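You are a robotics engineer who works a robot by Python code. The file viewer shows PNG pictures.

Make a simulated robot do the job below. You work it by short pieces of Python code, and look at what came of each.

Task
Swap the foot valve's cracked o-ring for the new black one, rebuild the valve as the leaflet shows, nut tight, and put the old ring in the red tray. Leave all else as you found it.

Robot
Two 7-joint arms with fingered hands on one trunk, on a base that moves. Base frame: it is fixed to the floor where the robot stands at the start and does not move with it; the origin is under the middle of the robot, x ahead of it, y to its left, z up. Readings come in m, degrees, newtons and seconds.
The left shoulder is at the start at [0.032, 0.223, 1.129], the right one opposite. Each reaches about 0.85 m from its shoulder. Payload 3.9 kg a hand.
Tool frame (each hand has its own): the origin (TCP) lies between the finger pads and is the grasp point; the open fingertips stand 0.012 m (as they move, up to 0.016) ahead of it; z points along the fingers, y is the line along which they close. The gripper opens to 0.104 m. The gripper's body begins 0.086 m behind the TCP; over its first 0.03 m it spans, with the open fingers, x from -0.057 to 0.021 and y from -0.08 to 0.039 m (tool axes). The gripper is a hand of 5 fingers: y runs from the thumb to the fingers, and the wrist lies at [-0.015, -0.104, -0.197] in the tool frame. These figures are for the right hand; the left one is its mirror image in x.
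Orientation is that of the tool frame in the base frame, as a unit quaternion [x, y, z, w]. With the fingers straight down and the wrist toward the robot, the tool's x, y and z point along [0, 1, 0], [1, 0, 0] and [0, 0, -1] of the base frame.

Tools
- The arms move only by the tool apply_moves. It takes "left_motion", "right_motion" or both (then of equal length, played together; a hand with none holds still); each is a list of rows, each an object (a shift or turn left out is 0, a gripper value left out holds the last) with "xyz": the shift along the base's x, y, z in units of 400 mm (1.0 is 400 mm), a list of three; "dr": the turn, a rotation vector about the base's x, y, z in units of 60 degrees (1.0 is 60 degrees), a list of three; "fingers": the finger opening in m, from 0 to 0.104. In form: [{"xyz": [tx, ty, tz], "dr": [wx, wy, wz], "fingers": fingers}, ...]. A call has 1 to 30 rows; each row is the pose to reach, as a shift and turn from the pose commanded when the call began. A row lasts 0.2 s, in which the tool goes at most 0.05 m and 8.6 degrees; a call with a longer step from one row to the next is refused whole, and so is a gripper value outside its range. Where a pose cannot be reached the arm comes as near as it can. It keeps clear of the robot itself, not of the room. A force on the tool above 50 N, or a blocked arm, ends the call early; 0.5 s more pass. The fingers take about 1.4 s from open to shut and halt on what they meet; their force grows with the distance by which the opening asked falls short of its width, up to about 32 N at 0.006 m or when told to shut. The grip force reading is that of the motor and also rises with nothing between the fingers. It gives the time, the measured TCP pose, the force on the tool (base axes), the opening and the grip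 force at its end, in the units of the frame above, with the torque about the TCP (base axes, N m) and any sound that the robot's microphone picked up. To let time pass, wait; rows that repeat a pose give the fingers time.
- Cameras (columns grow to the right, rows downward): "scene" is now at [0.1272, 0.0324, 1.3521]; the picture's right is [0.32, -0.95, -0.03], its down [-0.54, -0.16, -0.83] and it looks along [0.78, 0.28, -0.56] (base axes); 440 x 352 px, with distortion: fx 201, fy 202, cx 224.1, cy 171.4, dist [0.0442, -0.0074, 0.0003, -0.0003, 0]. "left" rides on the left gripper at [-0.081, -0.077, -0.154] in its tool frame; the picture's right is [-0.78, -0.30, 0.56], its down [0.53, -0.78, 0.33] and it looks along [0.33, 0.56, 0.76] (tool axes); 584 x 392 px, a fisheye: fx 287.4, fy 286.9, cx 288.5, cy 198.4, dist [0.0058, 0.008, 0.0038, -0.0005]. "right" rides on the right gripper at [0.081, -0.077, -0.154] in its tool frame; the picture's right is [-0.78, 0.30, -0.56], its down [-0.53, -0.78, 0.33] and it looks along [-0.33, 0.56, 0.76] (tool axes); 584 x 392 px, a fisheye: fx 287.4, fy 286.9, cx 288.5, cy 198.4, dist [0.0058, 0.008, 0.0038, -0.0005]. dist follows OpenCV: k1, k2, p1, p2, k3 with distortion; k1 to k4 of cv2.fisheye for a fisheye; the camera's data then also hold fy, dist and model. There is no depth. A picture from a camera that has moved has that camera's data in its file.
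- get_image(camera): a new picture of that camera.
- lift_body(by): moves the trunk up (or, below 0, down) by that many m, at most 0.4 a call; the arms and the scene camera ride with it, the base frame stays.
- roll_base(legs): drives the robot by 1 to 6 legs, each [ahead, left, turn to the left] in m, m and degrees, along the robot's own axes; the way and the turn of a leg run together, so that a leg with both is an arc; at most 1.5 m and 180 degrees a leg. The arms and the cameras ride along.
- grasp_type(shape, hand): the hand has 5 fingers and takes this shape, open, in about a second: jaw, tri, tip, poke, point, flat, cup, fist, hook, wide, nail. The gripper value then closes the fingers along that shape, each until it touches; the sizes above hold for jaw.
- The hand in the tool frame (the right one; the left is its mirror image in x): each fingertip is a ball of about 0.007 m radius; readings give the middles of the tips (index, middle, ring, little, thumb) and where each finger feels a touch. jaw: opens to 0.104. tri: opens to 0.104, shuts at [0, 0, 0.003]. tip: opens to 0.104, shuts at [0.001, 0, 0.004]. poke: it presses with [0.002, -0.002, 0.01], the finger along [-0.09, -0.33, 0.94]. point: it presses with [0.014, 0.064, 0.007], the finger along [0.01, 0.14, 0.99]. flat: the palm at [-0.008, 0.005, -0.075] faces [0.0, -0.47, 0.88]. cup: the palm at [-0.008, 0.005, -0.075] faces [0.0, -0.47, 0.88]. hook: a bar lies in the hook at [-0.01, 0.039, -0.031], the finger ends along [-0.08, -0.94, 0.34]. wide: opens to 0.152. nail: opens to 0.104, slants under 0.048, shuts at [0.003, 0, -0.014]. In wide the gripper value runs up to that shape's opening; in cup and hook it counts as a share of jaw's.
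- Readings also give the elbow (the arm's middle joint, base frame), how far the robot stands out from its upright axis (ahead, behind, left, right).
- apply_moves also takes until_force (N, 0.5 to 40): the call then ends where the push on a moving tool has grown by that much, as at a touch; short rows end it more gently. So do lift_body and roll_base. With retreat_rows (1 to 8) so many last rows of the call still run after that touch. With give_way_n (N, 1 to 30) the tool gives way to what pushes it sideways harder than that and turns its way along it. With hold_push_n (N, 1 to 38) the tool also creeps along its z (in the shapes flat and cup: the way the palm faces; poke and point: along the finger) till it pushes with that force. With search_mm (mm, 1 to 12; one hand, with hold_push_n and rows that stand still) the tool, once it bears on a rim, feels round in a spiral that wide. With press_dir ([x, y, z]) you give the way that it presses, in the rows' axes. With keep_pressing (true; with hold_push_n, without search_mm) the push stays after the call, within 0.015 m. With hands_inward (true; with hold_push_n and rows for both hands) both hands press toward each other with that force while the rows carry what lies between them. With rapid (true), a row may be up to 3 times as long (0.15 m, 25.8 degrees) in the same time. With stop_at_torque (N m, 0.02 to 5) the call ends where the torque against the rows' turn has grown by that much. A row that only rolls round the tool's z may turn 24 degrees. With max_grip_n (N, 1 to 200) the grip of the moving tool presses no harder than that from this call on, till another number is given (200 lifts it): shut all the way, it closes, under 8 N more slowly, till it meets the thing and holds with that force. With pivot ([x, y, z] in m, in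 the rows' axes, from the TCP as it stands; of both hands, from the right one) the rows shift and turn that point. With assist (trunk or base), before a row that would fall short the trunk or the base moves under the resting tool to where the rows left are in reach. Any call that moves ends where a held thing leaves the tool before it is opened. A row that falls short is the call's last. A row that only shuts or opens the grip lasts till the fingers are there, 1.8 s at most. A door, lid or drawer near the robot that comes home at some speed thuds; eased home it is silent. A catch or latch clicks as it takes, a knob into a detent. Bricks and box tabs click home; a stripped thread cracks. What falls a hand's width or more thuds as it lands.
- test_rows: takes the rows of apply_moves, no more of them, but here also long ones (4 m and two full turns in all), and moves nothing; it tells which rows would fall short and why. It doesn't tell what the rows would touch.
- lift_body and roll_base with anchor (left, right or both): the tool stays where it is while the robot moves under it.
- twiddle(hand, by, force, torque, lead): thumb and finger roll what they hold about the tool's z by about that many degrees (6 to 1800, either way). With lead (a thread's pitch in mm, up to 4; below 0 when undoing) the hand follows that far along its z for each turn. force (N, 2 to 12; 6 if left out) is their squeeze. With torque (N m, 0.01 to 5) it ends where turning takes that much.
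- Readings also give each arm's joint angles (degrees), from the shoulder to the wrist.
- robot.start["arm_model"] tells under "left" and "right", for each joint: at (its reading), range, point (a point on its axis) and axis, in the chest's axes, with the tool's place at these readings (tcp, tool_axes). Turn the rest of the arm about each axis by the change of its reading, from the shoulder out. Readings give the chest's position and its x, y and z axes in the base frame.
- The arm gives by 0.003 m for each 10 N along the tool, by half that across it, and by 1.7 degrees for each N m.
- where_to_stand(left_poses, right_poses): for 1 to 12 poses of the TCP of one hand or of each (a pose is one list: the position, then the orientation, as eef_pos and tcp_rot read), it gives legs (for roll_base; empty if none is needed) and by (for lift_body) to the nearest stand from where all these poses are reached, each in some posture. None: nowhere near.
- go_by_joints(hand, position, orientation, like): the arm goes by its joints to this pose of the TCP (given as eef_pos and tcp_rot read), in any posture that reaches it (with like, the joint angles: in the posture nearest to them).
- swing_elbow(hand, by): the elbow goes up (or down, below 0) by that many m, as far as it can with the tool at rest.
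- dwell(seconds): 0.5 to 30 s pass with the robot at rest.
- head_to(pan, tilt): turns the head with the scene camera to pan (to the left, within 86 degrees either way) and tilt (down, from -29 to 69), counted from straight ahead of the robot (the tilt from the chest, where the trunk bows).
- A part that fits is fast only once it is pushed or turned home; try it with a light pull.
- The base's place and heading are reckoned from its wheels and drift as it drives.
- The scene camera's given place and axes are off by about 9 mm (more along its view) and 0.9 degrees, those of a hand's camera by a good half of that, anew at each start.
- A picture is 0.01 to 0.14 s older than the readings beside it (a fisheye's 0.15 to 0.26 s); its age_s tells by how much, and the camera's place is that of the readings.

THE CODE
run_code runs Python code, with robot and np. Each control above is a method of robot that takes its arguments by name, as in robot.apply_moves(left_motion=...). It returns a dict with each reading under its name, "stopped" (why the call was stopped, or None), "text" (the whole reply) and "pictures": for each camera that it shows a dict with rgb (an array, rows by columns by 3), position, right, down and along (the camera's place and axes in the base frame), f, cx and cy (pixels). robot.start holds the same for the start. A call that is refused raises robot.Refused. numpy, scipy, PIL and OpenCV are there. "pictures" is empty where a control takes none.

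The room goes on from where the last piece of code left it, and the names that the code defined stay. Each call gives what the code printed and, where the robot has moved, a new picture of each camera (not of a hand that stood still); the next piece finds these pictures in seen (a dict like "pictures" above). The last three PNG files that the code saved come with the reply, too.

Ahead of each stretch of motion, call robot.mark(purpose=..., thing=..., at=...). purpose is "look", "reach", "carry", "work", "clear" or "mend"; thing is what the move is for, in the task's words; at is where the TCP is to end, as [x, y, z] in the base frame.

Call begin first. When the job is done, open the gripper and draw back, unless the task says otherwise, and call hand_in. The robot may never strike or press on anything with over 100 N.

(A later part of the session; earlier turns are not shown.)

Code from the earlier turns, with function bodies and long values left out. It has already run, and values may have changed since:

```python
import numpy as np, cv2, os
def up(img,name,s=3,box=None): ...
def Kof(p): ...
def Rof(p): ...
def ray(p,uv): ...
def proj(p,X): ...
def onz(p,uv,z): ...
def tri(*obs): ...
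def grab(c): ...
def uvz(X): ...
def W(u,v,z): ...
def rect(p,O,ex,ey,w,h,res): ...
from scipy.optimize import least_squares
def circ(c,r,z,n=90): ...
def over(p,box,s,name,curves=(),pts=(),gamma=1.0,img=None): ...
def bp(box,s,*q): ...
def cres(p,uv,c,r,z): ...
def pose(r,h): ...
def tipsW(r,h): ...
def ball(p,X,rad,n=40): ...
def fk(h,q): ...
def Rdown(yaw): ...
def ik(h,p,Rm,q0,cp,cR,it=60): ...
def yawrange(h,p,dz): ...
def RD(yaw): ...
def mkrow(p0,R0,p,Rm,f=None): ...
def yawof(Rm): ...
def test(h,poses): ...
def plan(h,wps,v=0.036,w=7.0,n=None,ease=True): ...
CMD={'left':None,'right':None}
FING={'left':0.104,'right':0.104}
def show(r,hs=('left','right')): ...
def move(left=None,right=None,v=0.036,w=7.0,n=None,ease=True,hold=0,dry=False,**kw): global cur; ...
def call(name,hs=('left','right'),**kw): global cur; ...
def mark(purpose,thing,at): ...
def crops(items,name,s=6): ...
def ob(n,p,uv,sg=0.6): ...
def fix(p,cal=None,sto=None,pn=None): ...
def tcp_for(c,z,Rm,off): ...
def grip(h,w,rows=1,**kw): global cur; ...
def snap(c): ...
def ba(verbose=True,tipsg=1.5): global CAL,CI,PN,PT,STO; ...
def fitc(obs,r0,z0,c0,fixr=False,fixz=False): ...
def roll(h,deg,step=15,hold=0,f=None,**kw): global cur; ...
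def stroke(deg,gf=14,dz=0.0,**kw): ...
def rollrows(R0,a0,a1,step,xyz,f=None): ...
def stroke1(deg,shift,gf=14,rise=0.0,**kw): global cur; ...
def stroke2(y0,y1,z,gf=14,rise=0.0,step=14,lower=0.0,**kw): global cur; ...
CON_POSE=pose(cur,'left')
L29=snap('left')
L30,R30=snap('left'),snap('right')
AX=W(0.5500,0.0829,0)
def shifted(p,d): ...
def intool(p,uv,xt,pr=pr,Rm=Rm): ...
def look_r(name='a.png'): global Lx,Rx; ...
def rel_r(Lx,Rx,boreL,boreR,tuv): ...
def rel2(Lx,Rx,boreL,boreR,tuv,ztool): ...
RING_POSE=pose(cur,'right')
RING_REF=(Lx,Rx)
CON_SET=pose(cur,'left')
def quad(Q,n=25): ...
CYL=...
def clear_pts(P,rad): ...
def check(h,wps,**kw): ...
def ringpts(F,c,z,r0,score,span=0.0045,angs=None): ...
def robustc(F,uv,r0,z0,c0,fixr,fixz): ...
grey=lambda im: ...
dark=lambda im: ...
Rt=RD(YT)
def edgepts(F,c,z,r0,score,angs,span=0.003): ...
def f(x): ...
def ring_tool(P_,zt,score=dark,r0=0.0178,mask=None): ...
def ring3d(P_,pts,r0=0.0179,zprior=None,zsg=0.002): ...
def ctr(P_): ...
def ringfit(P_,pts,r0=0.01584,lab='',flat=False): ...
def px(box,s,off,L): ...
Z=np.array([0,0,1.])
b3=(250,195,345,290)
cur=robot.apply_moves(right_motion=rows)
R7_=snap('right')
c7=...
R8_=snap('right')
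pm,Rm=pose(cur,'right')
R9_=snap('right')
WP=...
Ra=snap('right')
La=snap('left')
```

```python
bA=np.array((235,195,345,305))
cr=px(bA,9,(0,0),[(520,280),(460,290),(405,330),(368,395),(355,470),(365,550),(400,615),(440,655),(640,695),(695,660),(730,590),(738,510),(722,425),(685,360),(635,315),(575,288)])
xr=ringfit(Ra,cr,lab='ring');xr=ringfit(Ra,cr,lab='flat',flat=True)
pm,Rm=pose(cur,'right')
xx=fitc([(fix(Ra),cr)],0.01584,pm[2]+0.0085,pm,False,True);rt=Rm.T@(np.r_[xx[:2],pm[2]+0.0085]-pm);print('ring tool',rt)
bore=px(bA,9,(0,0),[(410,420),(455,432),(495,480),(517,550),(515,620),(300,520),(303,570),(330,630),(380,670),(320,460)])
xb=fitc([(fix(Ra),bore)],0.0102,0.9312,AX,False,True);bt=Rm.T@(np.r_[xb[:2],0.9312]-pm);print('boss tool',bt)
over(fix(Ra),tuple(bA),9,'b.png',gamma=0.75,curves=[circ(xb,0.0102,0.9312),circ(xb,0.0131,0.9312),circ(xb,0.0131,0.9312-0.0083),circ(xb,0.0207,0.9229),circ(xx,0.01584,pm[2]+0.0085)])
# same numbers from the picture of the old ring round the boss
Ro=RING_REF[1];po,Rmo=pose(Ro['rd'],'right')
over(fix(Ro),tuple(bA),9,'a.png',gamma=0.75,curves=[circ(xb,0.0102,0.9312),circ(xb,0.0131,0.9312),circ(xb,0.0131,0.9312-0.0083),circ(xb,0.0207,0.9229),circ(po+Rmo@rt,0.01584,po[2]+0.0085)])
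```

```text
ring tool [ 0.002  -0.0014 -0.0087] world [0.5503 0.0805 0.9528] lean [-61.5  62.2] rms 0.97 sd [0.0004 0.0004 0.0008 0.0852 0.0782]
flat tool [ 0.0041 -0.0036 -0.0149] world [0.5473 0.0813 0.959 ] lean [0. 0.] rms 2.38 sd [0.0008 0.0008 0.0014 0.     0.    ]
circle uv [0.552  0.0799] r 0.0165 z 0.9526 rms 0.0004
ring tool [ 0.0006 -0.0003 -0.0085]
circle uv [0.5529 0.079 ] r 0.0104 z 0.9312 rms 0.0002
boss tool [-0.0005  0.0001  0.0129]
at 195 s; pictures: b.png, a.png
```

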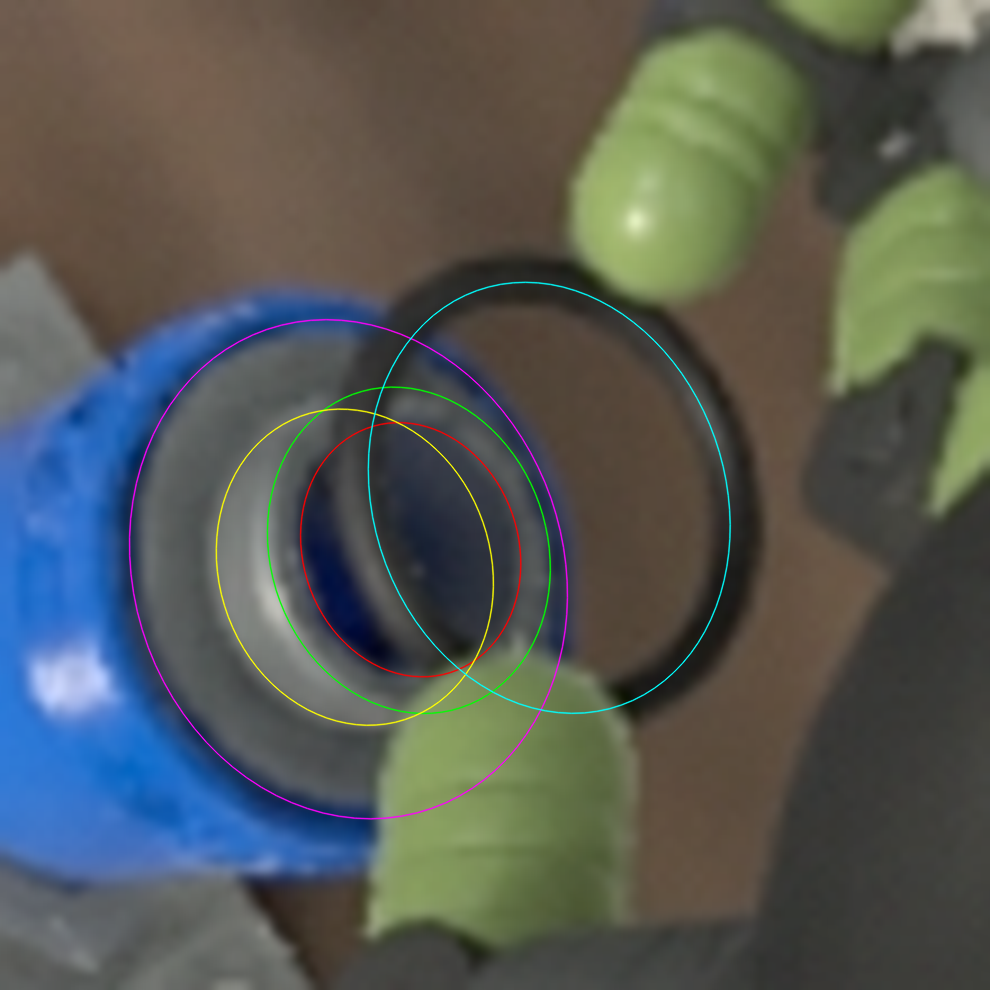

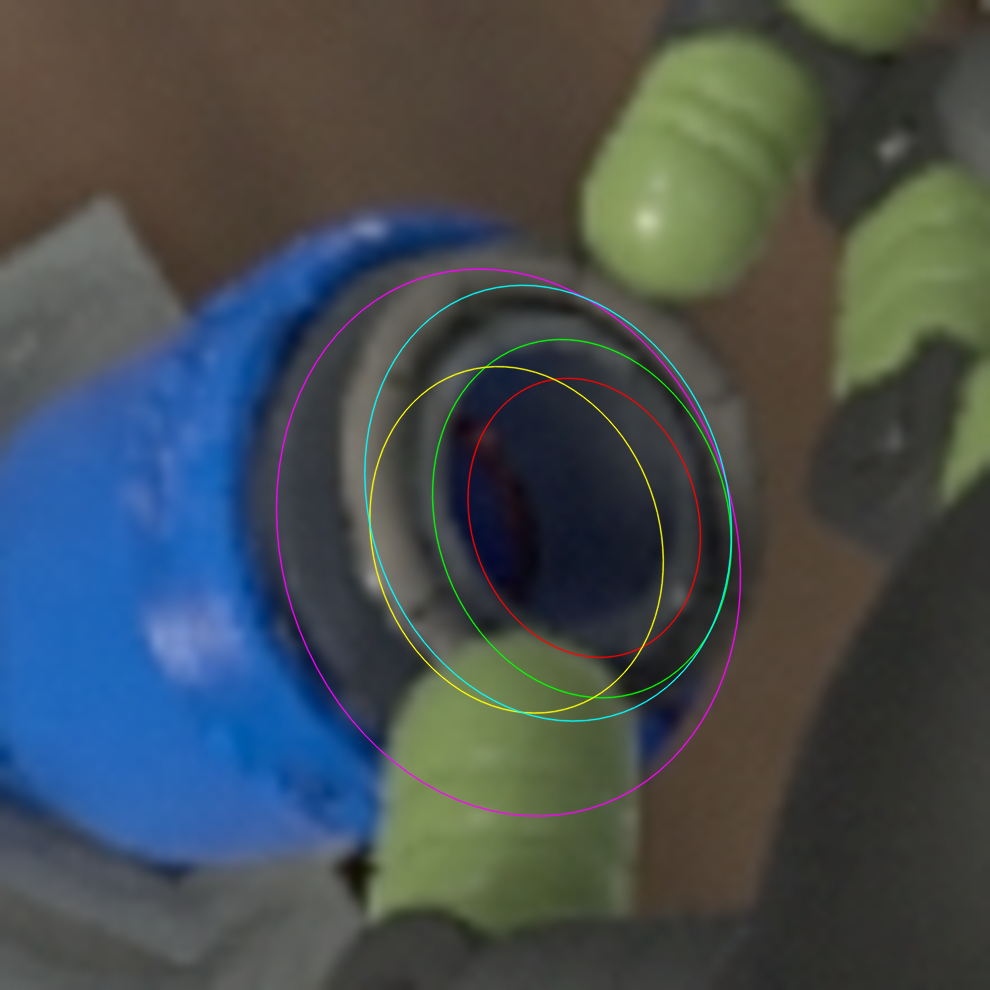

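```python
def ringfit2(P_,pts,r0=0.01584,zp=-0.0085):
    F=fix(P_);p,Rm=pose(P_['rd'],'right');o=Rm.T@(F['position']-p);D=ray(F,pts)@Rm
    def f(x):
        n=np.array([x[3],x[4],1.]);n=n/np.linalg.norm(n);t=((x[:3]-o)@n)/(D@n);X=o+D*t[:,None]
        return np.r_[(np.linalg.norm(X-x[:3],axis=1)-r0)/0.00015,(x[2]-zp)/0.0005]
    s=least_squares(f,[0.001,0,zp,0,0],x_scale=[1e-3]*3+[.05]*2);x=s.x
    print('ring tool',x[:3].round(4),'lean',np.degrees(np.arctan(x[3:])).round(1),'rms',s.fun.std().round(2));return x
xr=ringfit2(Ra,cr)
ringfit2(R7_,c7)
p0,R0=CMD['right'];print(uvz(p0))
d=Rm@np.r_[(bt-rt)[:2],0]
T=np.r_[(p0+d)[:2],0.9305]
move(right=[(T,R0)],v=0.005,hold=2)
Rb=snap('right');over(Rb,tuple(bA),9,'b.png',gamma=0.75)
```

```text
ring tool [ 0.0011 -0.0004 -0.009 ] lean [-5.6  1.6] rms 1.0
ring tool [ 0.0015  0.0012 -0.0086] lean [0.8 1.9] rms 0.54
[0.5515 0.0805 0.945 ]
t 196.3 stopped: None
right uvz [0.5533 0.0786 0.9296] yaw 30.0 tilt 0.2 F(uvz) [-0.1  0.4  0.4] T [ 0.02  0.02 -0.01] w 0.0292 gf 4.8 q [83.0, 9.9, -83.8, 110.0, -132.9, 84.8, -110.3] elb [ 0.51 -0.28  1.09]
   left_mean force : [-0.37, -0.19, -0.05]
   right_mean force : [0.08, 0.26, 0.48]
   right_touch : [[0.0, 0.0167, -0.0076], None, None, None, [0.0006, -0.0183, -0.0082]]
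   right joints allow a turn about the tool's z of : [130.0, -40.0]
at 196 s; pictures: scene, right, b.png
```

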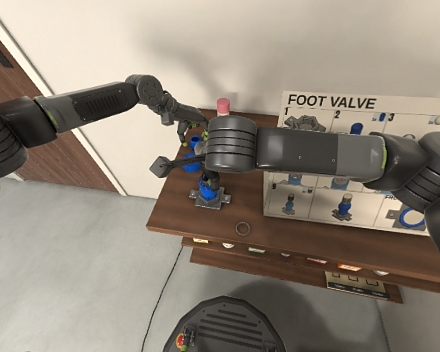

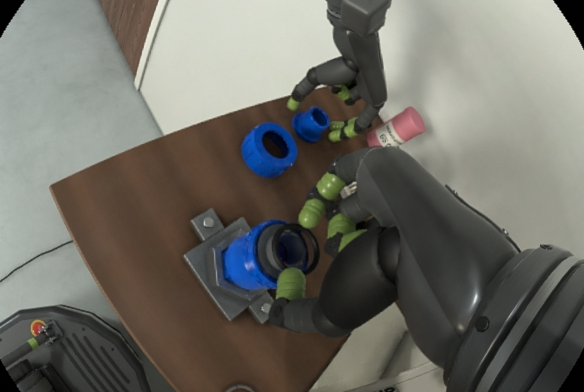

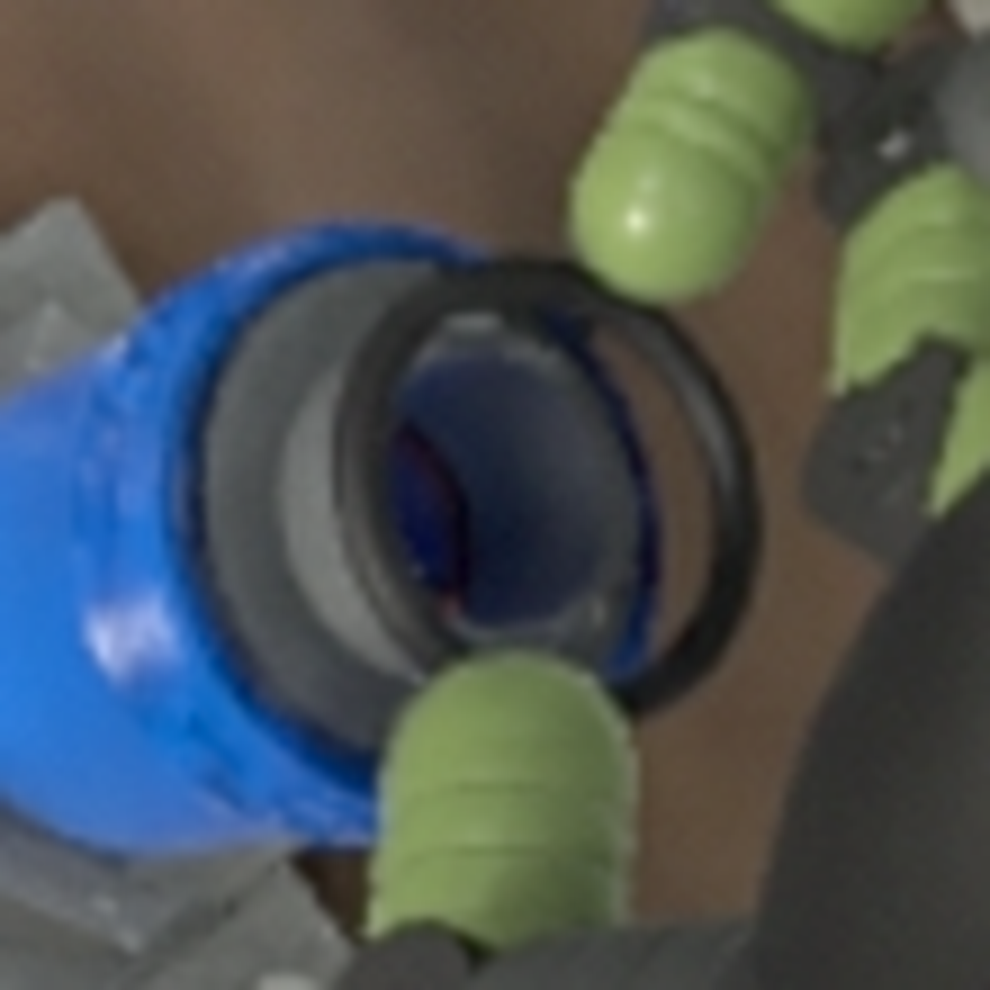

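```python
pm,Rm=pose(cur,'right')
bore=px(bA,9,(0,0),[(485,352),(440,360),(405,395),(540,375),(585,435),(603,510),(590,580),(550,618),(500,628),(455,612)])
xb=fitc([(fix(Rb),bore)],0.0102,0.9312,AX,False,True);bt=Rm.T@(np.r_[xb[:2],0.9312]-pm);print('boss tool',bt)
rim=px(bA,9,(0,0),[(400,258),(320,272),(250,325),(205,410),(193,500),(205,590),(245,675),(305,740),(370,770),(640,500),(635,600)])
xm=fitc([(fix(Rb),rim)],0.0207,0.9229,AX,False,True);print('rim tool',Rm.T@(np.r_[xm[:2],0.9229]-pm))
over(fix(Rb),tuple(bA),9,'b.png',gamma=0.6,curves=[circ(xb,0.0102,0.9312),circ(xb,0.0131,0.9312),circ(xb,0.0131,0.9312-0.0083),circ(xb,0.0207,0.9229),circ(pm+Rm@[0.0008,-0.0004,0],0.01584,pm[2]+0.0085)])
# the same measure in the old picture, where the old ring was round the boss
boreo=px(bA,9,(0,0),[(545,345),(495,360),(460,410),(448,470),(458,535),(490,595),(610,372),(655,430),(675,500),(668,570),(630,612),(580,625)])
xo=fitc([(fix(Ro),boreo)],0.0102,0.9312,AX,False,True);print('old boss tool',Rmo.T@(np.r_[xo[:2],0.9312]-po))
```

```text
circle uv [0.5532 0.0825] r 0.0102 z 0.9312 rms 0.0002
boss tool [ 0.0035  0.0018 -0.0016]
circle uv [0.5524 0.0823] r 0.0202 z 0.9229 rms 0.0002
rim tool [0.0036 0.0011 0.0067]
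circle uv [0.5525 0.0817] r 0.0102 z 0.9312 rms 0.0002
old boss tool [ 0.0003  0.0009 -0.0085]
at 196 s; pictures: b.png
```

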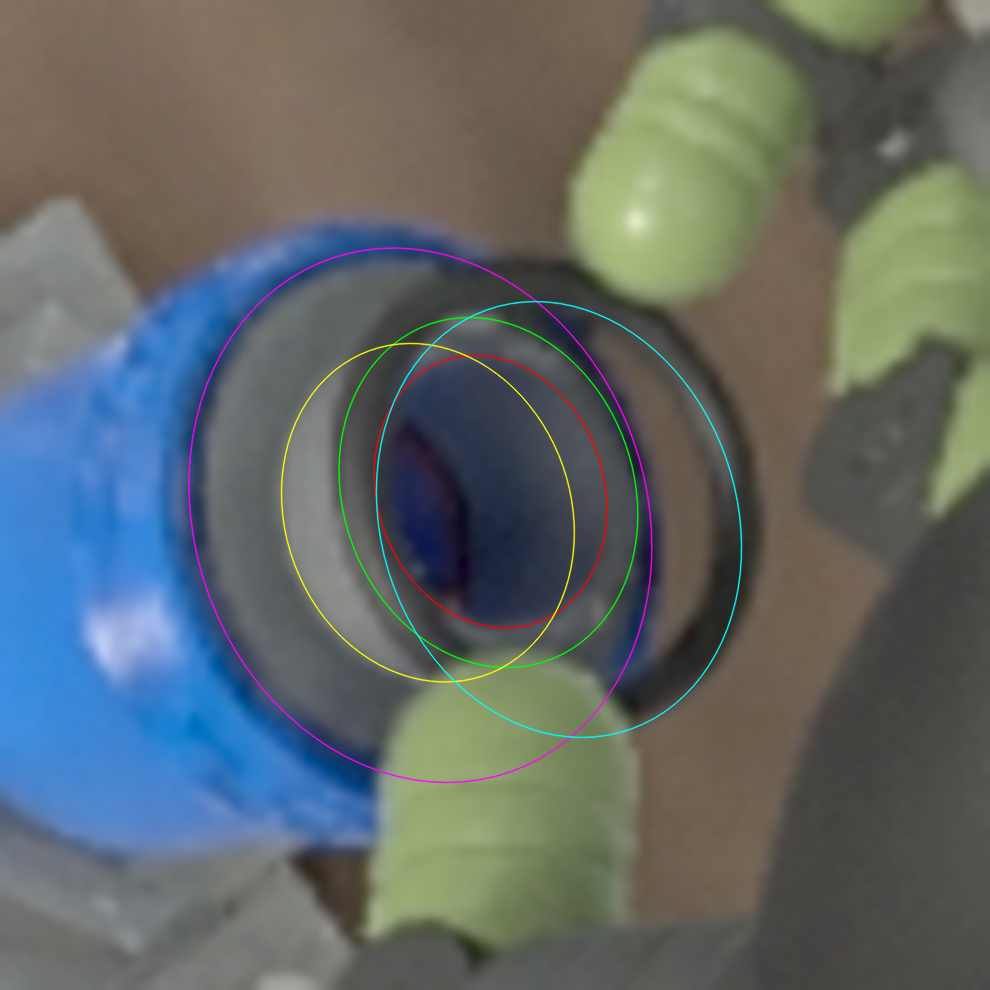

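```python
def diff(P_,ringpx,borepx,zr,zb=0.9312):
    p,Rm=pose(P_['rd'],'right');F=fix(P_)
    a=fitc([(F,ringpx)],0.01584,p[2]+zr,p,False,True);b=fitc([(F,borepx)],0.0102,zb,AX,False,True)
    d=Rm.T@np.r_[b[:2]-a[:2],0];print('  boss - ring (tool)',d.round(4),' cam in tool',(Rm.T@(F['position']-p)).round(4));return d
borea=px(bA,9,(0,0),[(410,420),(455,432),(495,480),(517,550),(515,620),(300,520),(303,570),(330,630),(380,670),(320,460)])
diff(Ra,cr,borea,0.0085);d=diff(Rb,cr,bore,0.0085)
cro=px(bA,9,(0,0),[(520,275),(455,290),(400,335),(368,400),(360,470),(372,550),(405,610),(440,645),(720,620),(745,540),(738,450),(705,375),(650,315),(590,285)])
diff(Ro,cro,boreo,0.0085)
```

```text
circle uv [0.552  0.0799] r 0.0165 z 0.9526 rms 0.0004
circle uv [0.5529 0.079 ] r 0.0104 z 0.9312 rms 0.0002
  boss - ring (tool) [-0.0012  0.0003  0.    ]  cam in tool [ 0.083  -0.0773 -0.1568]
circle uv [0.5528 0.0808] r 0.0163 z 0.9381 rms 0.0003
circle uv [0.5532 0.0825] r 0.0102 z 0.9312 rms 0.0002
  boss - ring (tool) [ 0.0013  0.0012 -0.    ]  cam in tool [ 0.0834 -0.0753 -0.1555]
circle uv [0.5523 0.0816] r 0.0165 z 0.9312 rms 0.0003
circle uv [0.5525 0.0817] r 0.0102 z 0.9312 rms 0.0002
  boss - ring (tool) [0.     0.0003 0.    ]  cam in tool [ 0.0824 -0.0766 -0.1546]
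at 196 s; pictures: none, as the robot has not moved
```

```python
p0,R0=CMD['right']
T=p0+Rm@d-0.003*Z
move(right=[(T,R0)],v=0.002,n=2,hold=2)
Rc=snap('right');over(Rc,tuple(bA),9,'b.png',gamma=0.6)
```

```text
t 197.2 stopped: None
right uvz [0.5537 0.0828 0.9267] yaw 30.0 tilt 0.2 F(uvz) [-0.6 -0.4 -0.3] T [0.   0.   0.03] w 0.0292 gf 4.9 q [82.8, 9.6, -84.1, 109.5, -133.2, 84.4, -110.3] elb [ 0.51 -0.28  1.09]
   left_mean force : [0.0, 0.42, 0.01]
   right_mean force : [0.0, -0.17, -0.45]
   right_touch : [[-0.0008, 0.0172, -0.0078], None, None, None, [0.0005, -0.0182, -0.0083]]
   right joints allow a turn about the tool's z of : [120.0, -40.0]
at 197 s; pictures: scene, b.png
```

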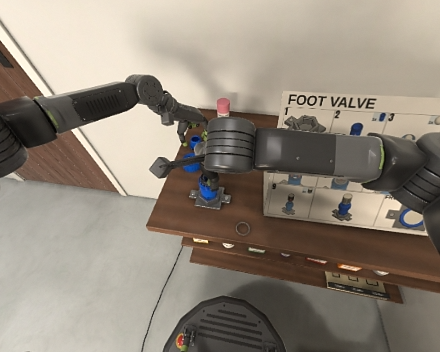

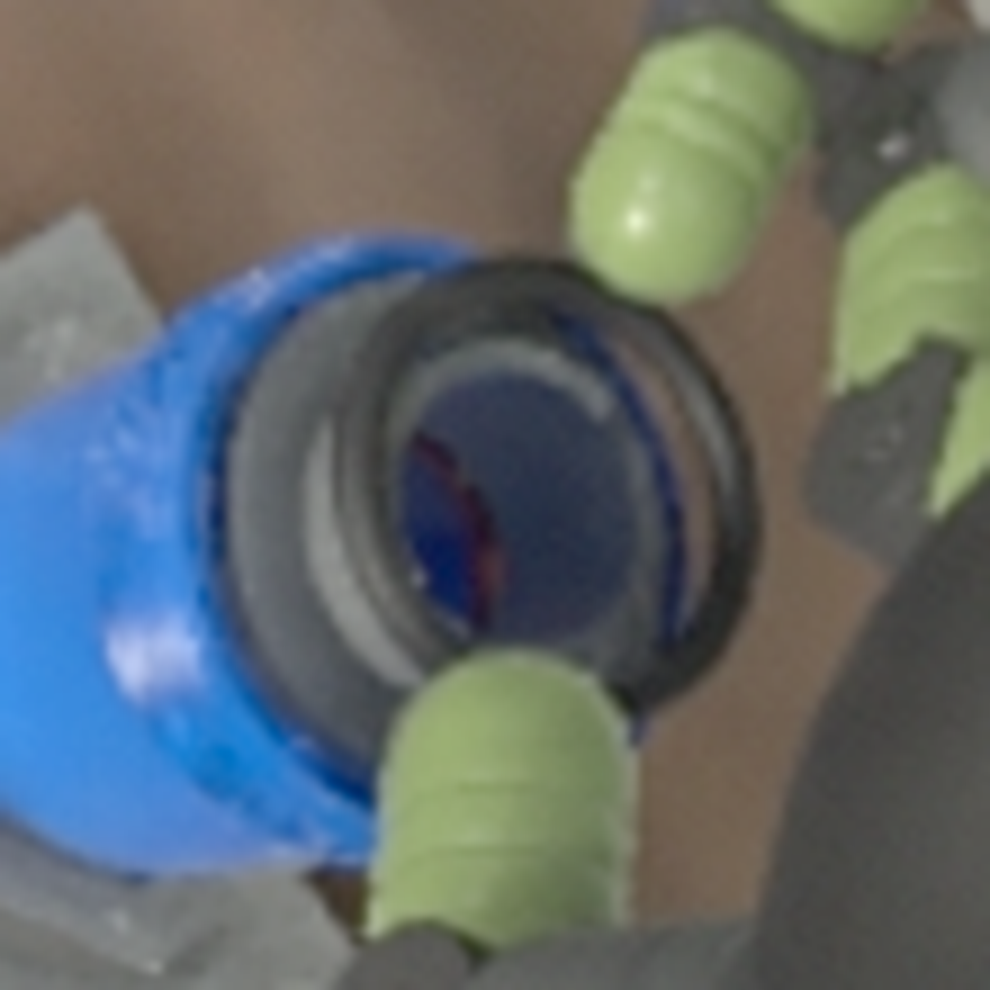

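```python
borec=px(bA,9,(0,0),[(510,368),(460,378),(422,418),(403,480),(410,545),(440,605),(565,390),(612,450),(630,525),(618,590),(580,635),(530,643)])
d=diff(Rc,cr,borec,0.0085)
# scale-based height of the boss, from the three pictures and the old one
for P_,b_ in((Ra,borea),(Rb,bore),(Rc,borec),(Ro,boreo)):
    p,Rm_=pose(P_['rd'],'right');x=fitc([(fix(P_),b_)],0.0102,0.9312,AX,True,False)
```

```text
circle uv [0.5531 0.0822] r 0.0163 z 0.9352 rms 0.0003
circle uv [0.5526 0.0824] r 0.0101 z 0.9312 rms 0.0002
  boss - ring (tool) [ 0.0004 -0.0004 -0.    ]  cam in tool [ 0.0808 -0.0768 -0.1553]
circle uv [0.5508 0.0797] r 0.0102 z 0.9345 rms 0.0002
circle uv [0.5536 0.0824] r 0.0102 z 0.9306 rms 0.0002
circle uv [0.5535 0.0821] r 0.0102 z 0.9299 rms 0.0002
circle uv [0.5529 0.0816] r 0.0102 z 0.9306 rms 0.0002
at 197 s; pictures: none, as the robot has not moved
```

```python
p0,R0=CMD['right']
T=np.r_[(p0+Rm@(0.5*d))[:2],0.9135]
move(right=[(T,R0)],v=0.002,ease=False,until_force=2.2)
print(cur['right_fingertips'])
Rd=snap('right');over(Rd,tuple(bA),9,'b.png',gamma=0.6)
```

```text
t 199.1 stopped: stopped in row 7 (right hand): the force on the tool changed by as much as was asked; the commanded pose now lies on the row's line, as far along as the tool got
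right uvz [0.5535 0.0816 0.918 ] yaw 30.0 tilt 0.2 F(uvz) [-1.   1.3  1.4] T [ 0.03 -0.04  0.01] w 0.0299 gf 5.1 q [82.1, 9.6, -84.9, 109.3, -134.2, 83.7, -110.0] elb [ 0.5  -0.29  1.09]
   right_touch : [[-0.0012, 0.0174, -0.0082], None, None, None, [0.0009, -0.0175, -0.0088]]
   right joints allow a turn about the tool's z of : [120.0, -40.0]
   stopped in row 7 (right hand) : the force on the tool changed by as much as was asked; the commanded pose now lies on the row's line, as far along as the tool got
[[0.0015, 0.0208, -0.0146], [-0.0088, -0.0034, -0.0573], [-0.0252, -0.0052, -0.0642], [-0.0371, -0.0059, -0.0689], [0.0019, -0.0238, -0.0146]]
at 199 s; pictures: scene, right, b.png
```

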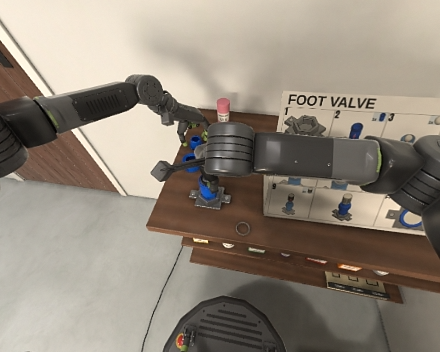

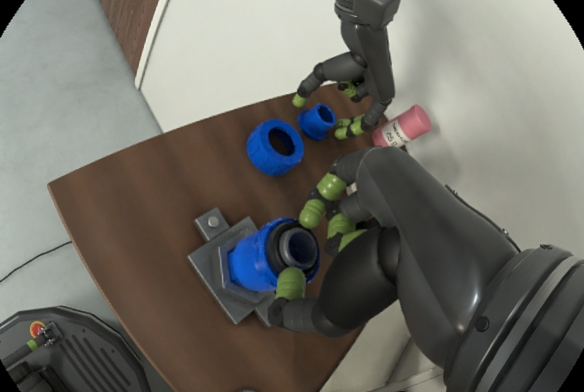

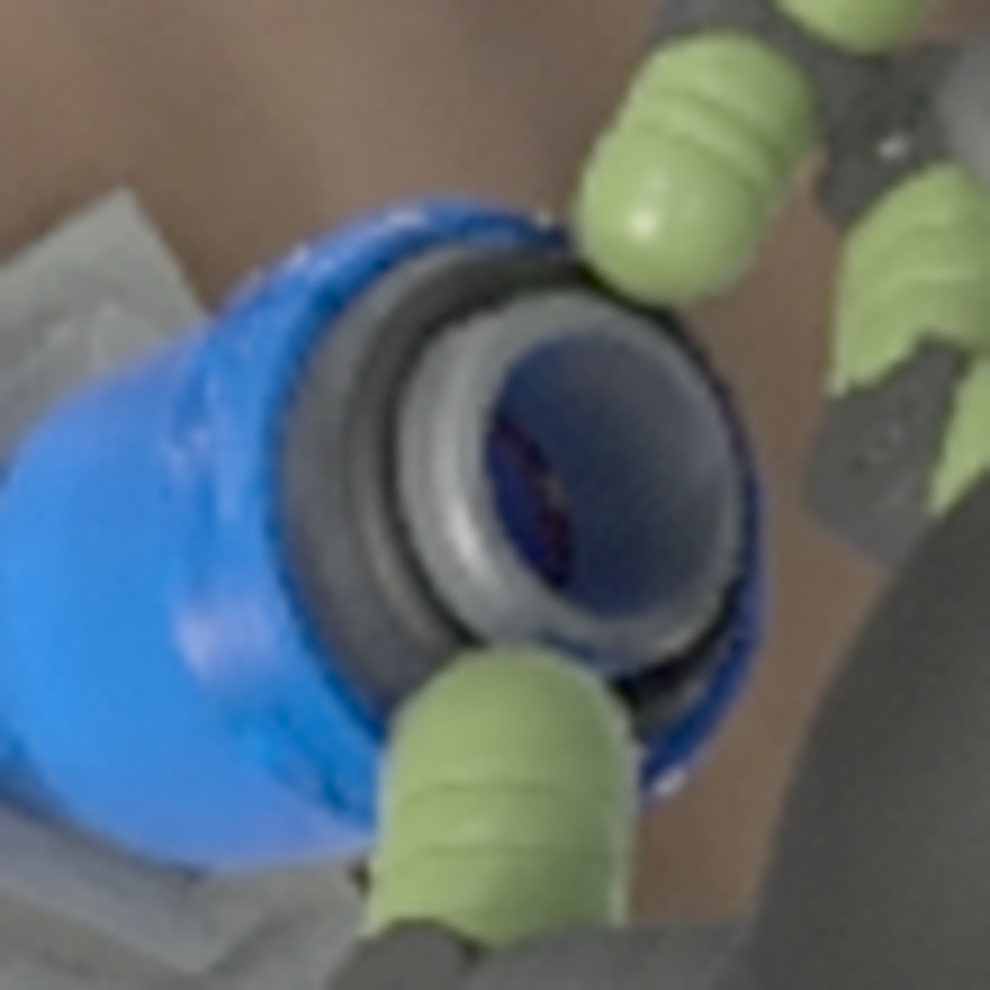

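```python
pm,Rm=pose(cur,'right');p0,R0=CMD['right'] if CMD['right'] is not None else (pm,Rm)
R0=RD(29.8)
mark('clear','new black o-ring',W(0.546,-0.257,1.055))
rows=[dict(xyz=[0,0,0.0004/0.4]),dict(xyz=[0,0,0.0004/0.4],fingers=0.040),dict(xyz=[0,0,0.0008/0.4]),dict(xyz=[0,0,0.005/0.4]),dict(xyz=[0,0,0.014/0.4]),dict(xyz=[0,0,0.028/0.4]),dict(xyz=[0,0,0.036/0.4])]
cur=robot.apply_moves(right_motion=rows);FING['right']=0.04;CMD['right']=None
show(cur,('right',))
Re=snap('right');over(Re,(215,195,325,305),9,'b.png',gamma=0.6)
```

```text
t 201.4 stopped: None
right uvz [0.5533 0.0802 0.9545] yaw 29.9 tilt 0.2 F(uvz) [-0.4 -0.8 -0.6] T [-0.01  0.    0.  ] w 0.0401 gf 0.0 q [85.7, 9.3, -81.7, 109.7, -129.6, 86.3, -110.8] elb [ 0.5  -0.28  1.11]
   right joints allow a turn about the tool's z of : [120.0, -40.0]
at 201 s; pictures: scene, right, b.png
```

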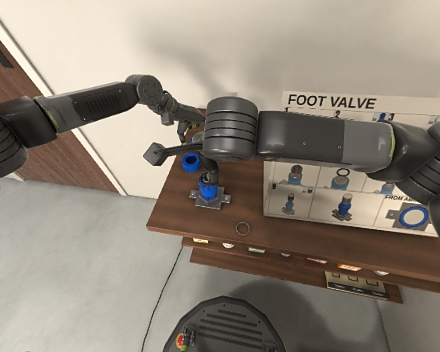

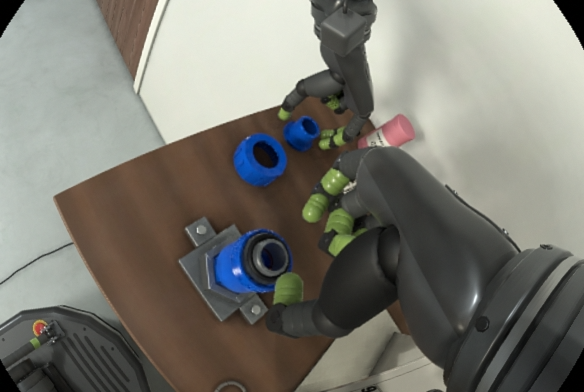

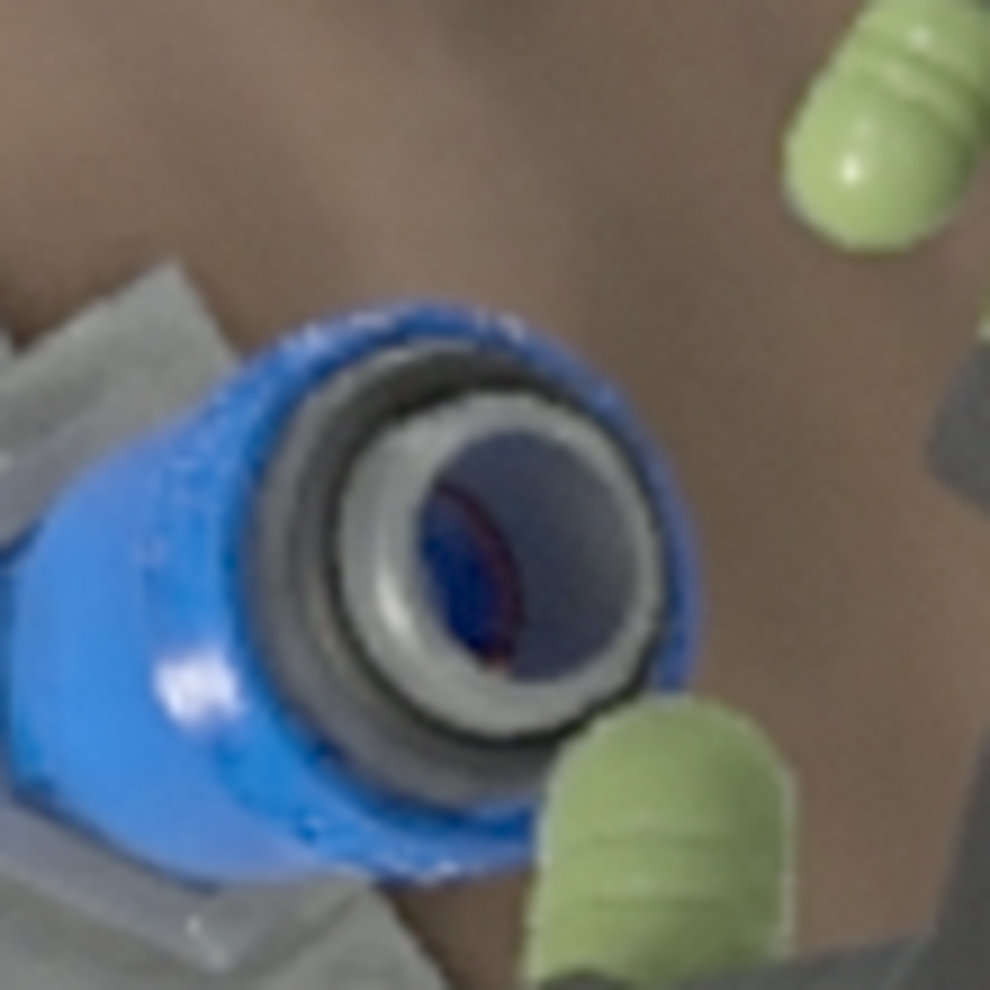

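```python
Lb=snap('left');bL=np.array((245,190,355,300))
over(Lb,tuple(bL),9,'a.png',gamma=0.7)
lp={k:v for k,v in globals().items() if isinstance(v,dict) and 'rgb' in v and 'rd' in v and v.get('cam')=='left'}
for k,v in sorted(lp.items(),key=lambda kv:kv[1]['rd']['time']):
    p,Rm=pose(v['rd'],'left')
    if v['rd']['time']>100: print(k,v['rd']['time'],uvz(p),'%.1f'%yawof(Rm),v['rd']['left_grip_width'],v['rd'].get('left_touch'))
print(CON_POSE,CON_SET)
```

```text
L25 102.0 [0.5501 0.0815 0.9369] 25.0 0.0479 [[-0.0081, 0.0257, 0.0041], [0.0073, 0.0268, 0.0038], None, None, [-0.0007, -0.0304, 0.0028]]
L26 103.2 [0.5507 0.0809 0.9527] 25.0 0.0479 [[-0.0076, 0.0255, 0.0037], [0.0083, 0.0251, 0.0038], None, None, [0.0006, -0.0304, 0.0024]]
L27 109.0 [0.6571 0.1643 0.8527] -50.1 0.0476 [[-0.0081, 0.026, 0.0037], [0.007, 0.0258, 0.0034], None, None, [0.0004, -0.0304, 0.0033]]
L28 112.8 [0.5481 0.0812 0.9757] -50.1 0.0556 None
L29 115.2 [0.5478 0.0855 0.9502] -50.1 0.0248 [[-0.0087, 0.0163, 0.0038], [0.0063, 0.0148, 0.004], None, None, [-0.0002, -0.0174, 0.0029]]
L30 116.8 [0.5495 0.0844 0.9711] -50.1 0.0246 [[-0.008, 0.0156, 0.0039], [0.006, 0.0142, 0.004], None, None, [0.0002, -0.0164, 0.0033]]
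L31 119.3 [0.655  0.2057 0.9305] -50.1 0.0246 [[-0.0085, 0.0153, 0.0035], [0.0063, 0.0154, 0.0042], None, None, [0.0001, -0.0171, 0.0028]]
FL 119.3 [0.655  0.2057 0.9305] -50.1 0.0246 [[-0.0085, 0.0153, 0.0035], [0.0063, 0.0154, 0.0042], None, None, [0.0001, -0.0171, 0.0028]]
L32 124.1 [0.6563 0.2052 0.9316] -50.1 0.0244 [[-0.0079, 0.0155, 0.0042], [0.0059, 0.0151, 0.004], None, None, [-0.0018, -0.0178, 0.0033]]
Lg 133.0 [0.6561 0.205  0.9315] -50.1 0.0221 [[-0.0093, 0.016, 0.0047], [0.0063, 0.0136, 0.0057], None, None, [-0.0005, -0.0161, 0.0035]]
Lx 148.5 [0.6562 0.2051 0.9317] -50.1 0.0209 [[-0.0084, 0.016, 0.0042], [0.005, 0.0134, 0.01], None, None, [0.0011, -0.0164, 0.003]]
L33 153.4 [0.7469 0.1788 0.8644] -50.1 0.0199 [[-0.0094, 0.016, 0.0042], [0.0052, 0.0133, 0.0101], None, None, [0.0008, -0.0157, 0.0029]]
L34 157.2 [0.7469 0.1788 0.8639] -50.1 0.0536 None
La 195.0 [0.7462 0.1785 0.8634] -50.1 0.0536 None
Lb 201.4 [0.7462 0.1787 0.8634] -50.1 0.0536 None
(array([0.3006, 0.4659, 0.9502]), array([[ 0.0311,  0.9995, -0.0028],
       [ 0.9995, -0.0311,  0.    ],
       [-0.    , -0.0028, -1.    ]])) (array([0.3633, 0.6766, 0.8644]), array([[ 0.0311,  0.9995,  0.0029],
       [ 0.9995, -0.0311,  0.0028],
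       [ 0.0029,  0.0028, -1.    ]]))
at 201 s; pictures: a.png
```

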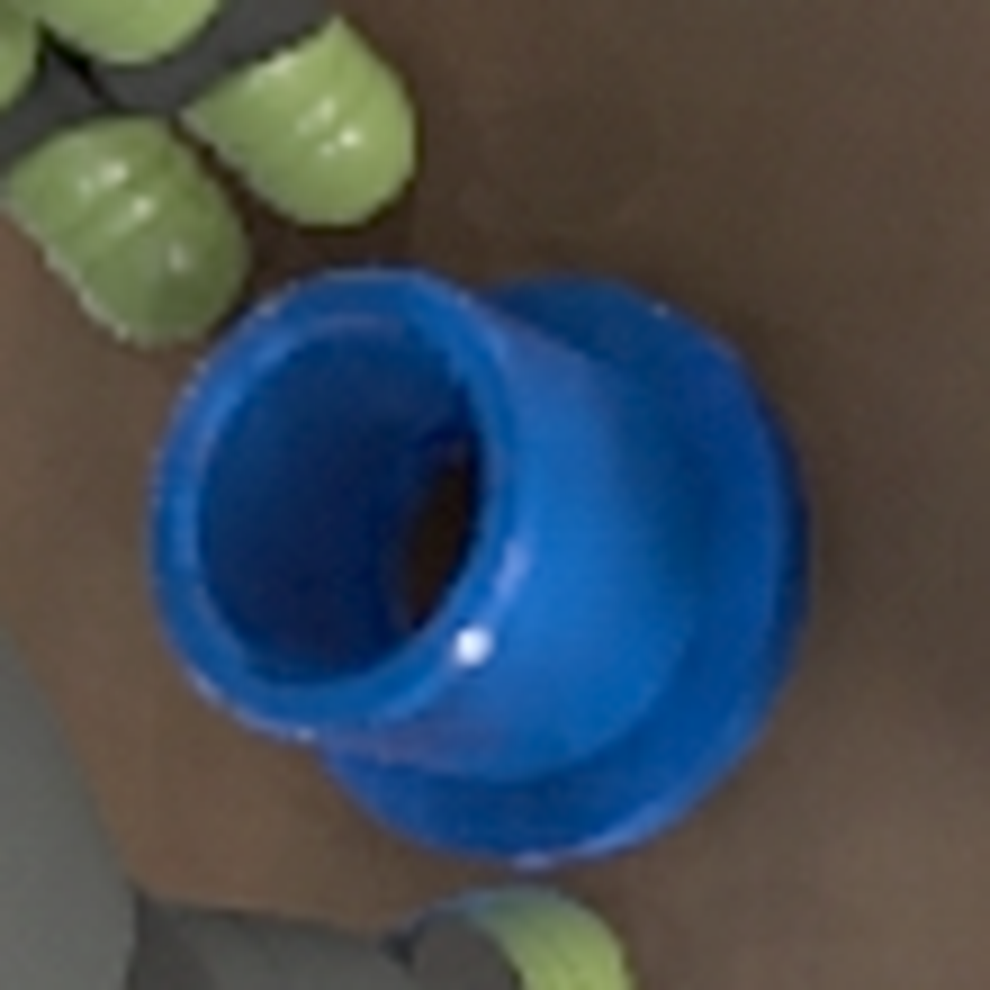

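```python
pm,Rm=pose(Lb['rd'],'left');F=fix(Lb)
top=px(bL,9,(0,0),[(380,268),(310,283),(240,330),(180,405),(152,500),(158,595),(200,680),(260,725),(320,738),(440,282)])
inn=px(bL,9,(0,0),[(370,320),(310,332),(245,380),(205,460),(198,540),(225,630),(290,685),(370,672),(440,605),(483,510),(478,410),(435,342)])
fb=px(bL,9,(0,0),[(808,530),(800,620),(765,710),(700,795),(620,850),(530,865)])
ft=px(bL,9,(0,0),[(500,287),(570,277),(650,295),(730,345),(778,450),(778,560),(745,680),(690,765),(400,830),(345,785)])
for nm,q,r,z in(('top',top,0.0175,0.8705),('inner',inn,0.013,0.8705),('flange top',ft,0.023,0.844),('flange bot',fb,0.023,0.839)):
    x=fitc([(F,q)],r,z,pm,False,True);print('   ',nm,(Rm.T@(np.r_[x[:2],z]-pm)).round(4))
crops([(L29,tuple(bL)),(L30,tuple(bL))],'a.png',7)
```

```text
circle uv [0.7402 0.1771] r 0.0166 z 0.8705 rms 0.0001
    top [-0.0056 -0.0026 -0.0071]
circle uv [0.7403 0.177 ] r 0.0126 z 0.8705 rms 0.0003
    inner [-0.0055 -0.0025 -0.0071]
circle uv [0.7422 0.1767] r 0.0230 z 0.8440 rms 0.0003
    flange top [-0.0044 -0.0011  0.0194]
circle uv [0.7429 0.1771] r 0.0234 z 0.8390 rms 0.0001
    flange bot [-0.0036 -0.001   0.0244]
at 201 s; pictures: a.png
```

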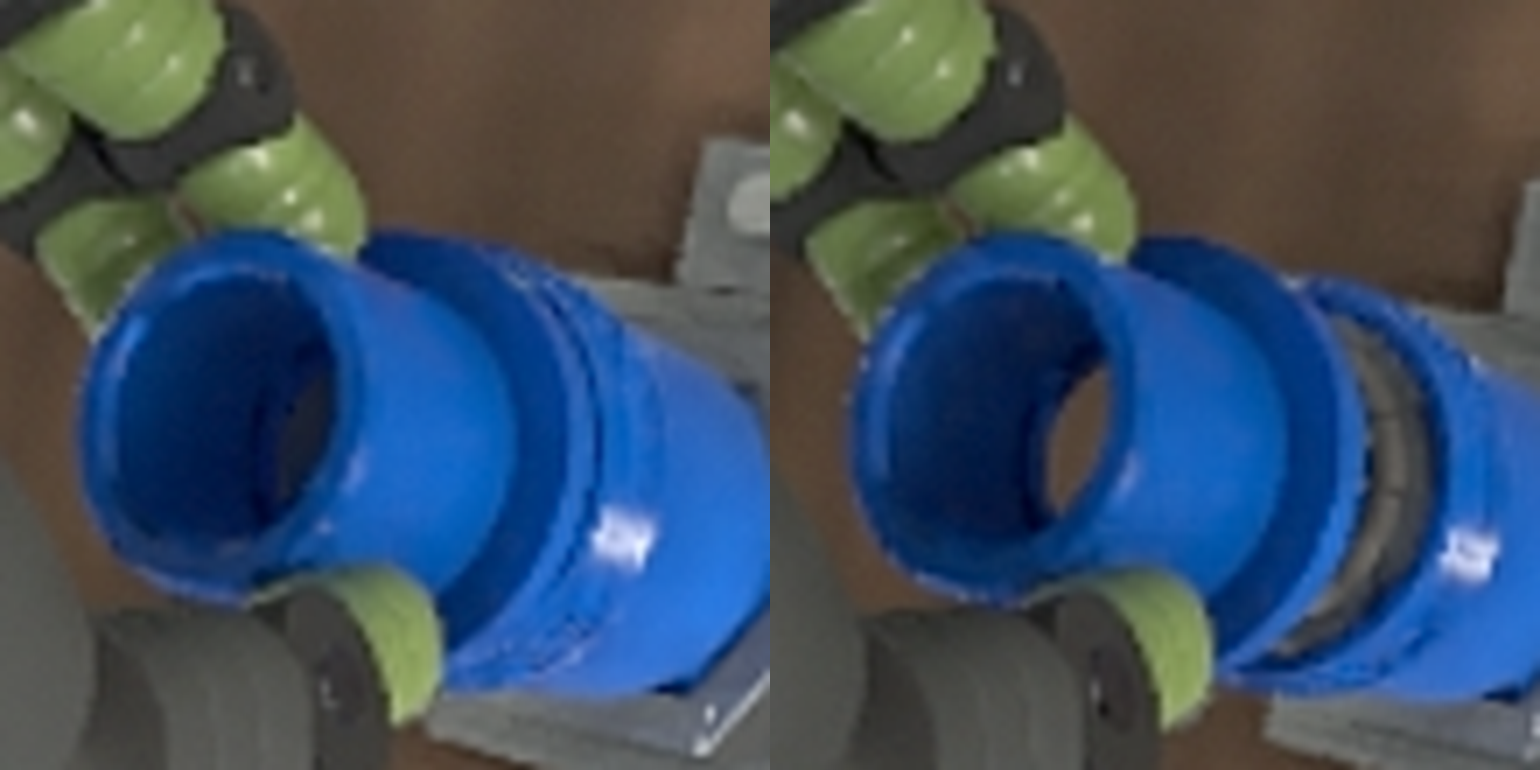

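```python
CYL['valve']=(0.55,0.083,0.024,0.932)
WR=[(W(0.535,0.02,1.01),RD(32)),(W(0.525,-0.12,1.045),RD(36)),(W(0.546,-0.257,1.055),RD(40))]
check('right',WR,v=0.042)
rr,endR,_=plan('right',WR,v=0.042)
pm,Rm=pose(cur,'left');RL=RD(-50)
TL_=np.r_[(pm+Rm@[-0.003,0.001,0])[:2],0.860]
N=len(rr);print(N)
lr=[]
for i in range(N):
    s=min(1,(i+1)/3)
    f=0.054 if i<N-5 else 0.0
    lr.append(mkrow(pm,Rm,pm+s*(TL_-pm),RL,f))
mark('reach','blue end piece',TL_)
cur=robot.apply_moves(left_motion=lr,right_motion=rr,max_grip_n=6.5)
CMD['right']=endR;CMD['left']=(TL_,RL);FING['left']=0.0
show(cur)
Lc=snap('left');crops([(L30,tuple(bL)),(Lc,tuple(bL))],'a.png',7)
Rf=snap('right');over(Rf,(95,0,190,110),8,'b.png',gamma=0.7)
```

```text
{'valve': (0.047, 0)} elbow end [ 0.31 -0.56  1.14]
11
t 204.6 stopped: None
left uvz [0.7439 0.175  0.8613] yaw -50.1 tilt 0.2 F(uvz) [ 0.8 -0.4  0.2] T [-0.03 -0.01  0.02] w 0.0255 gf 6.6 q [85.1, 41.7, -92.5, 73.1, 102.4, -46.2, -27.3] elb [0.42 0.4  1.11]
right uvz [ 0.546  -0.2576  1.0533] yaw 39.9 tilt 0.1 F(uvz) [-1.3 -0.9 -0.1] T [0.01 0.01 0.02] w 0.04 gf 0.0 q [81.8, 71.7, -54.4, 126.6, -88.7, 76.2, -163.1] elb [ 0.31 -0.56  1.14]
   left_touch : [[-0.0072, 0.0128, 0.0041], [0.0063, 0.0131, 0.0043], None, None, [-0.0003, -0.0192, 0.0037]]
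   left joints allow a turn about the tool's z of : [50.0, -170.0]
   right joints allow a turn about the tool's z of : [350.0, 0.0]
at 205 s; pictures: scene, right, left, a.png, b.png
```

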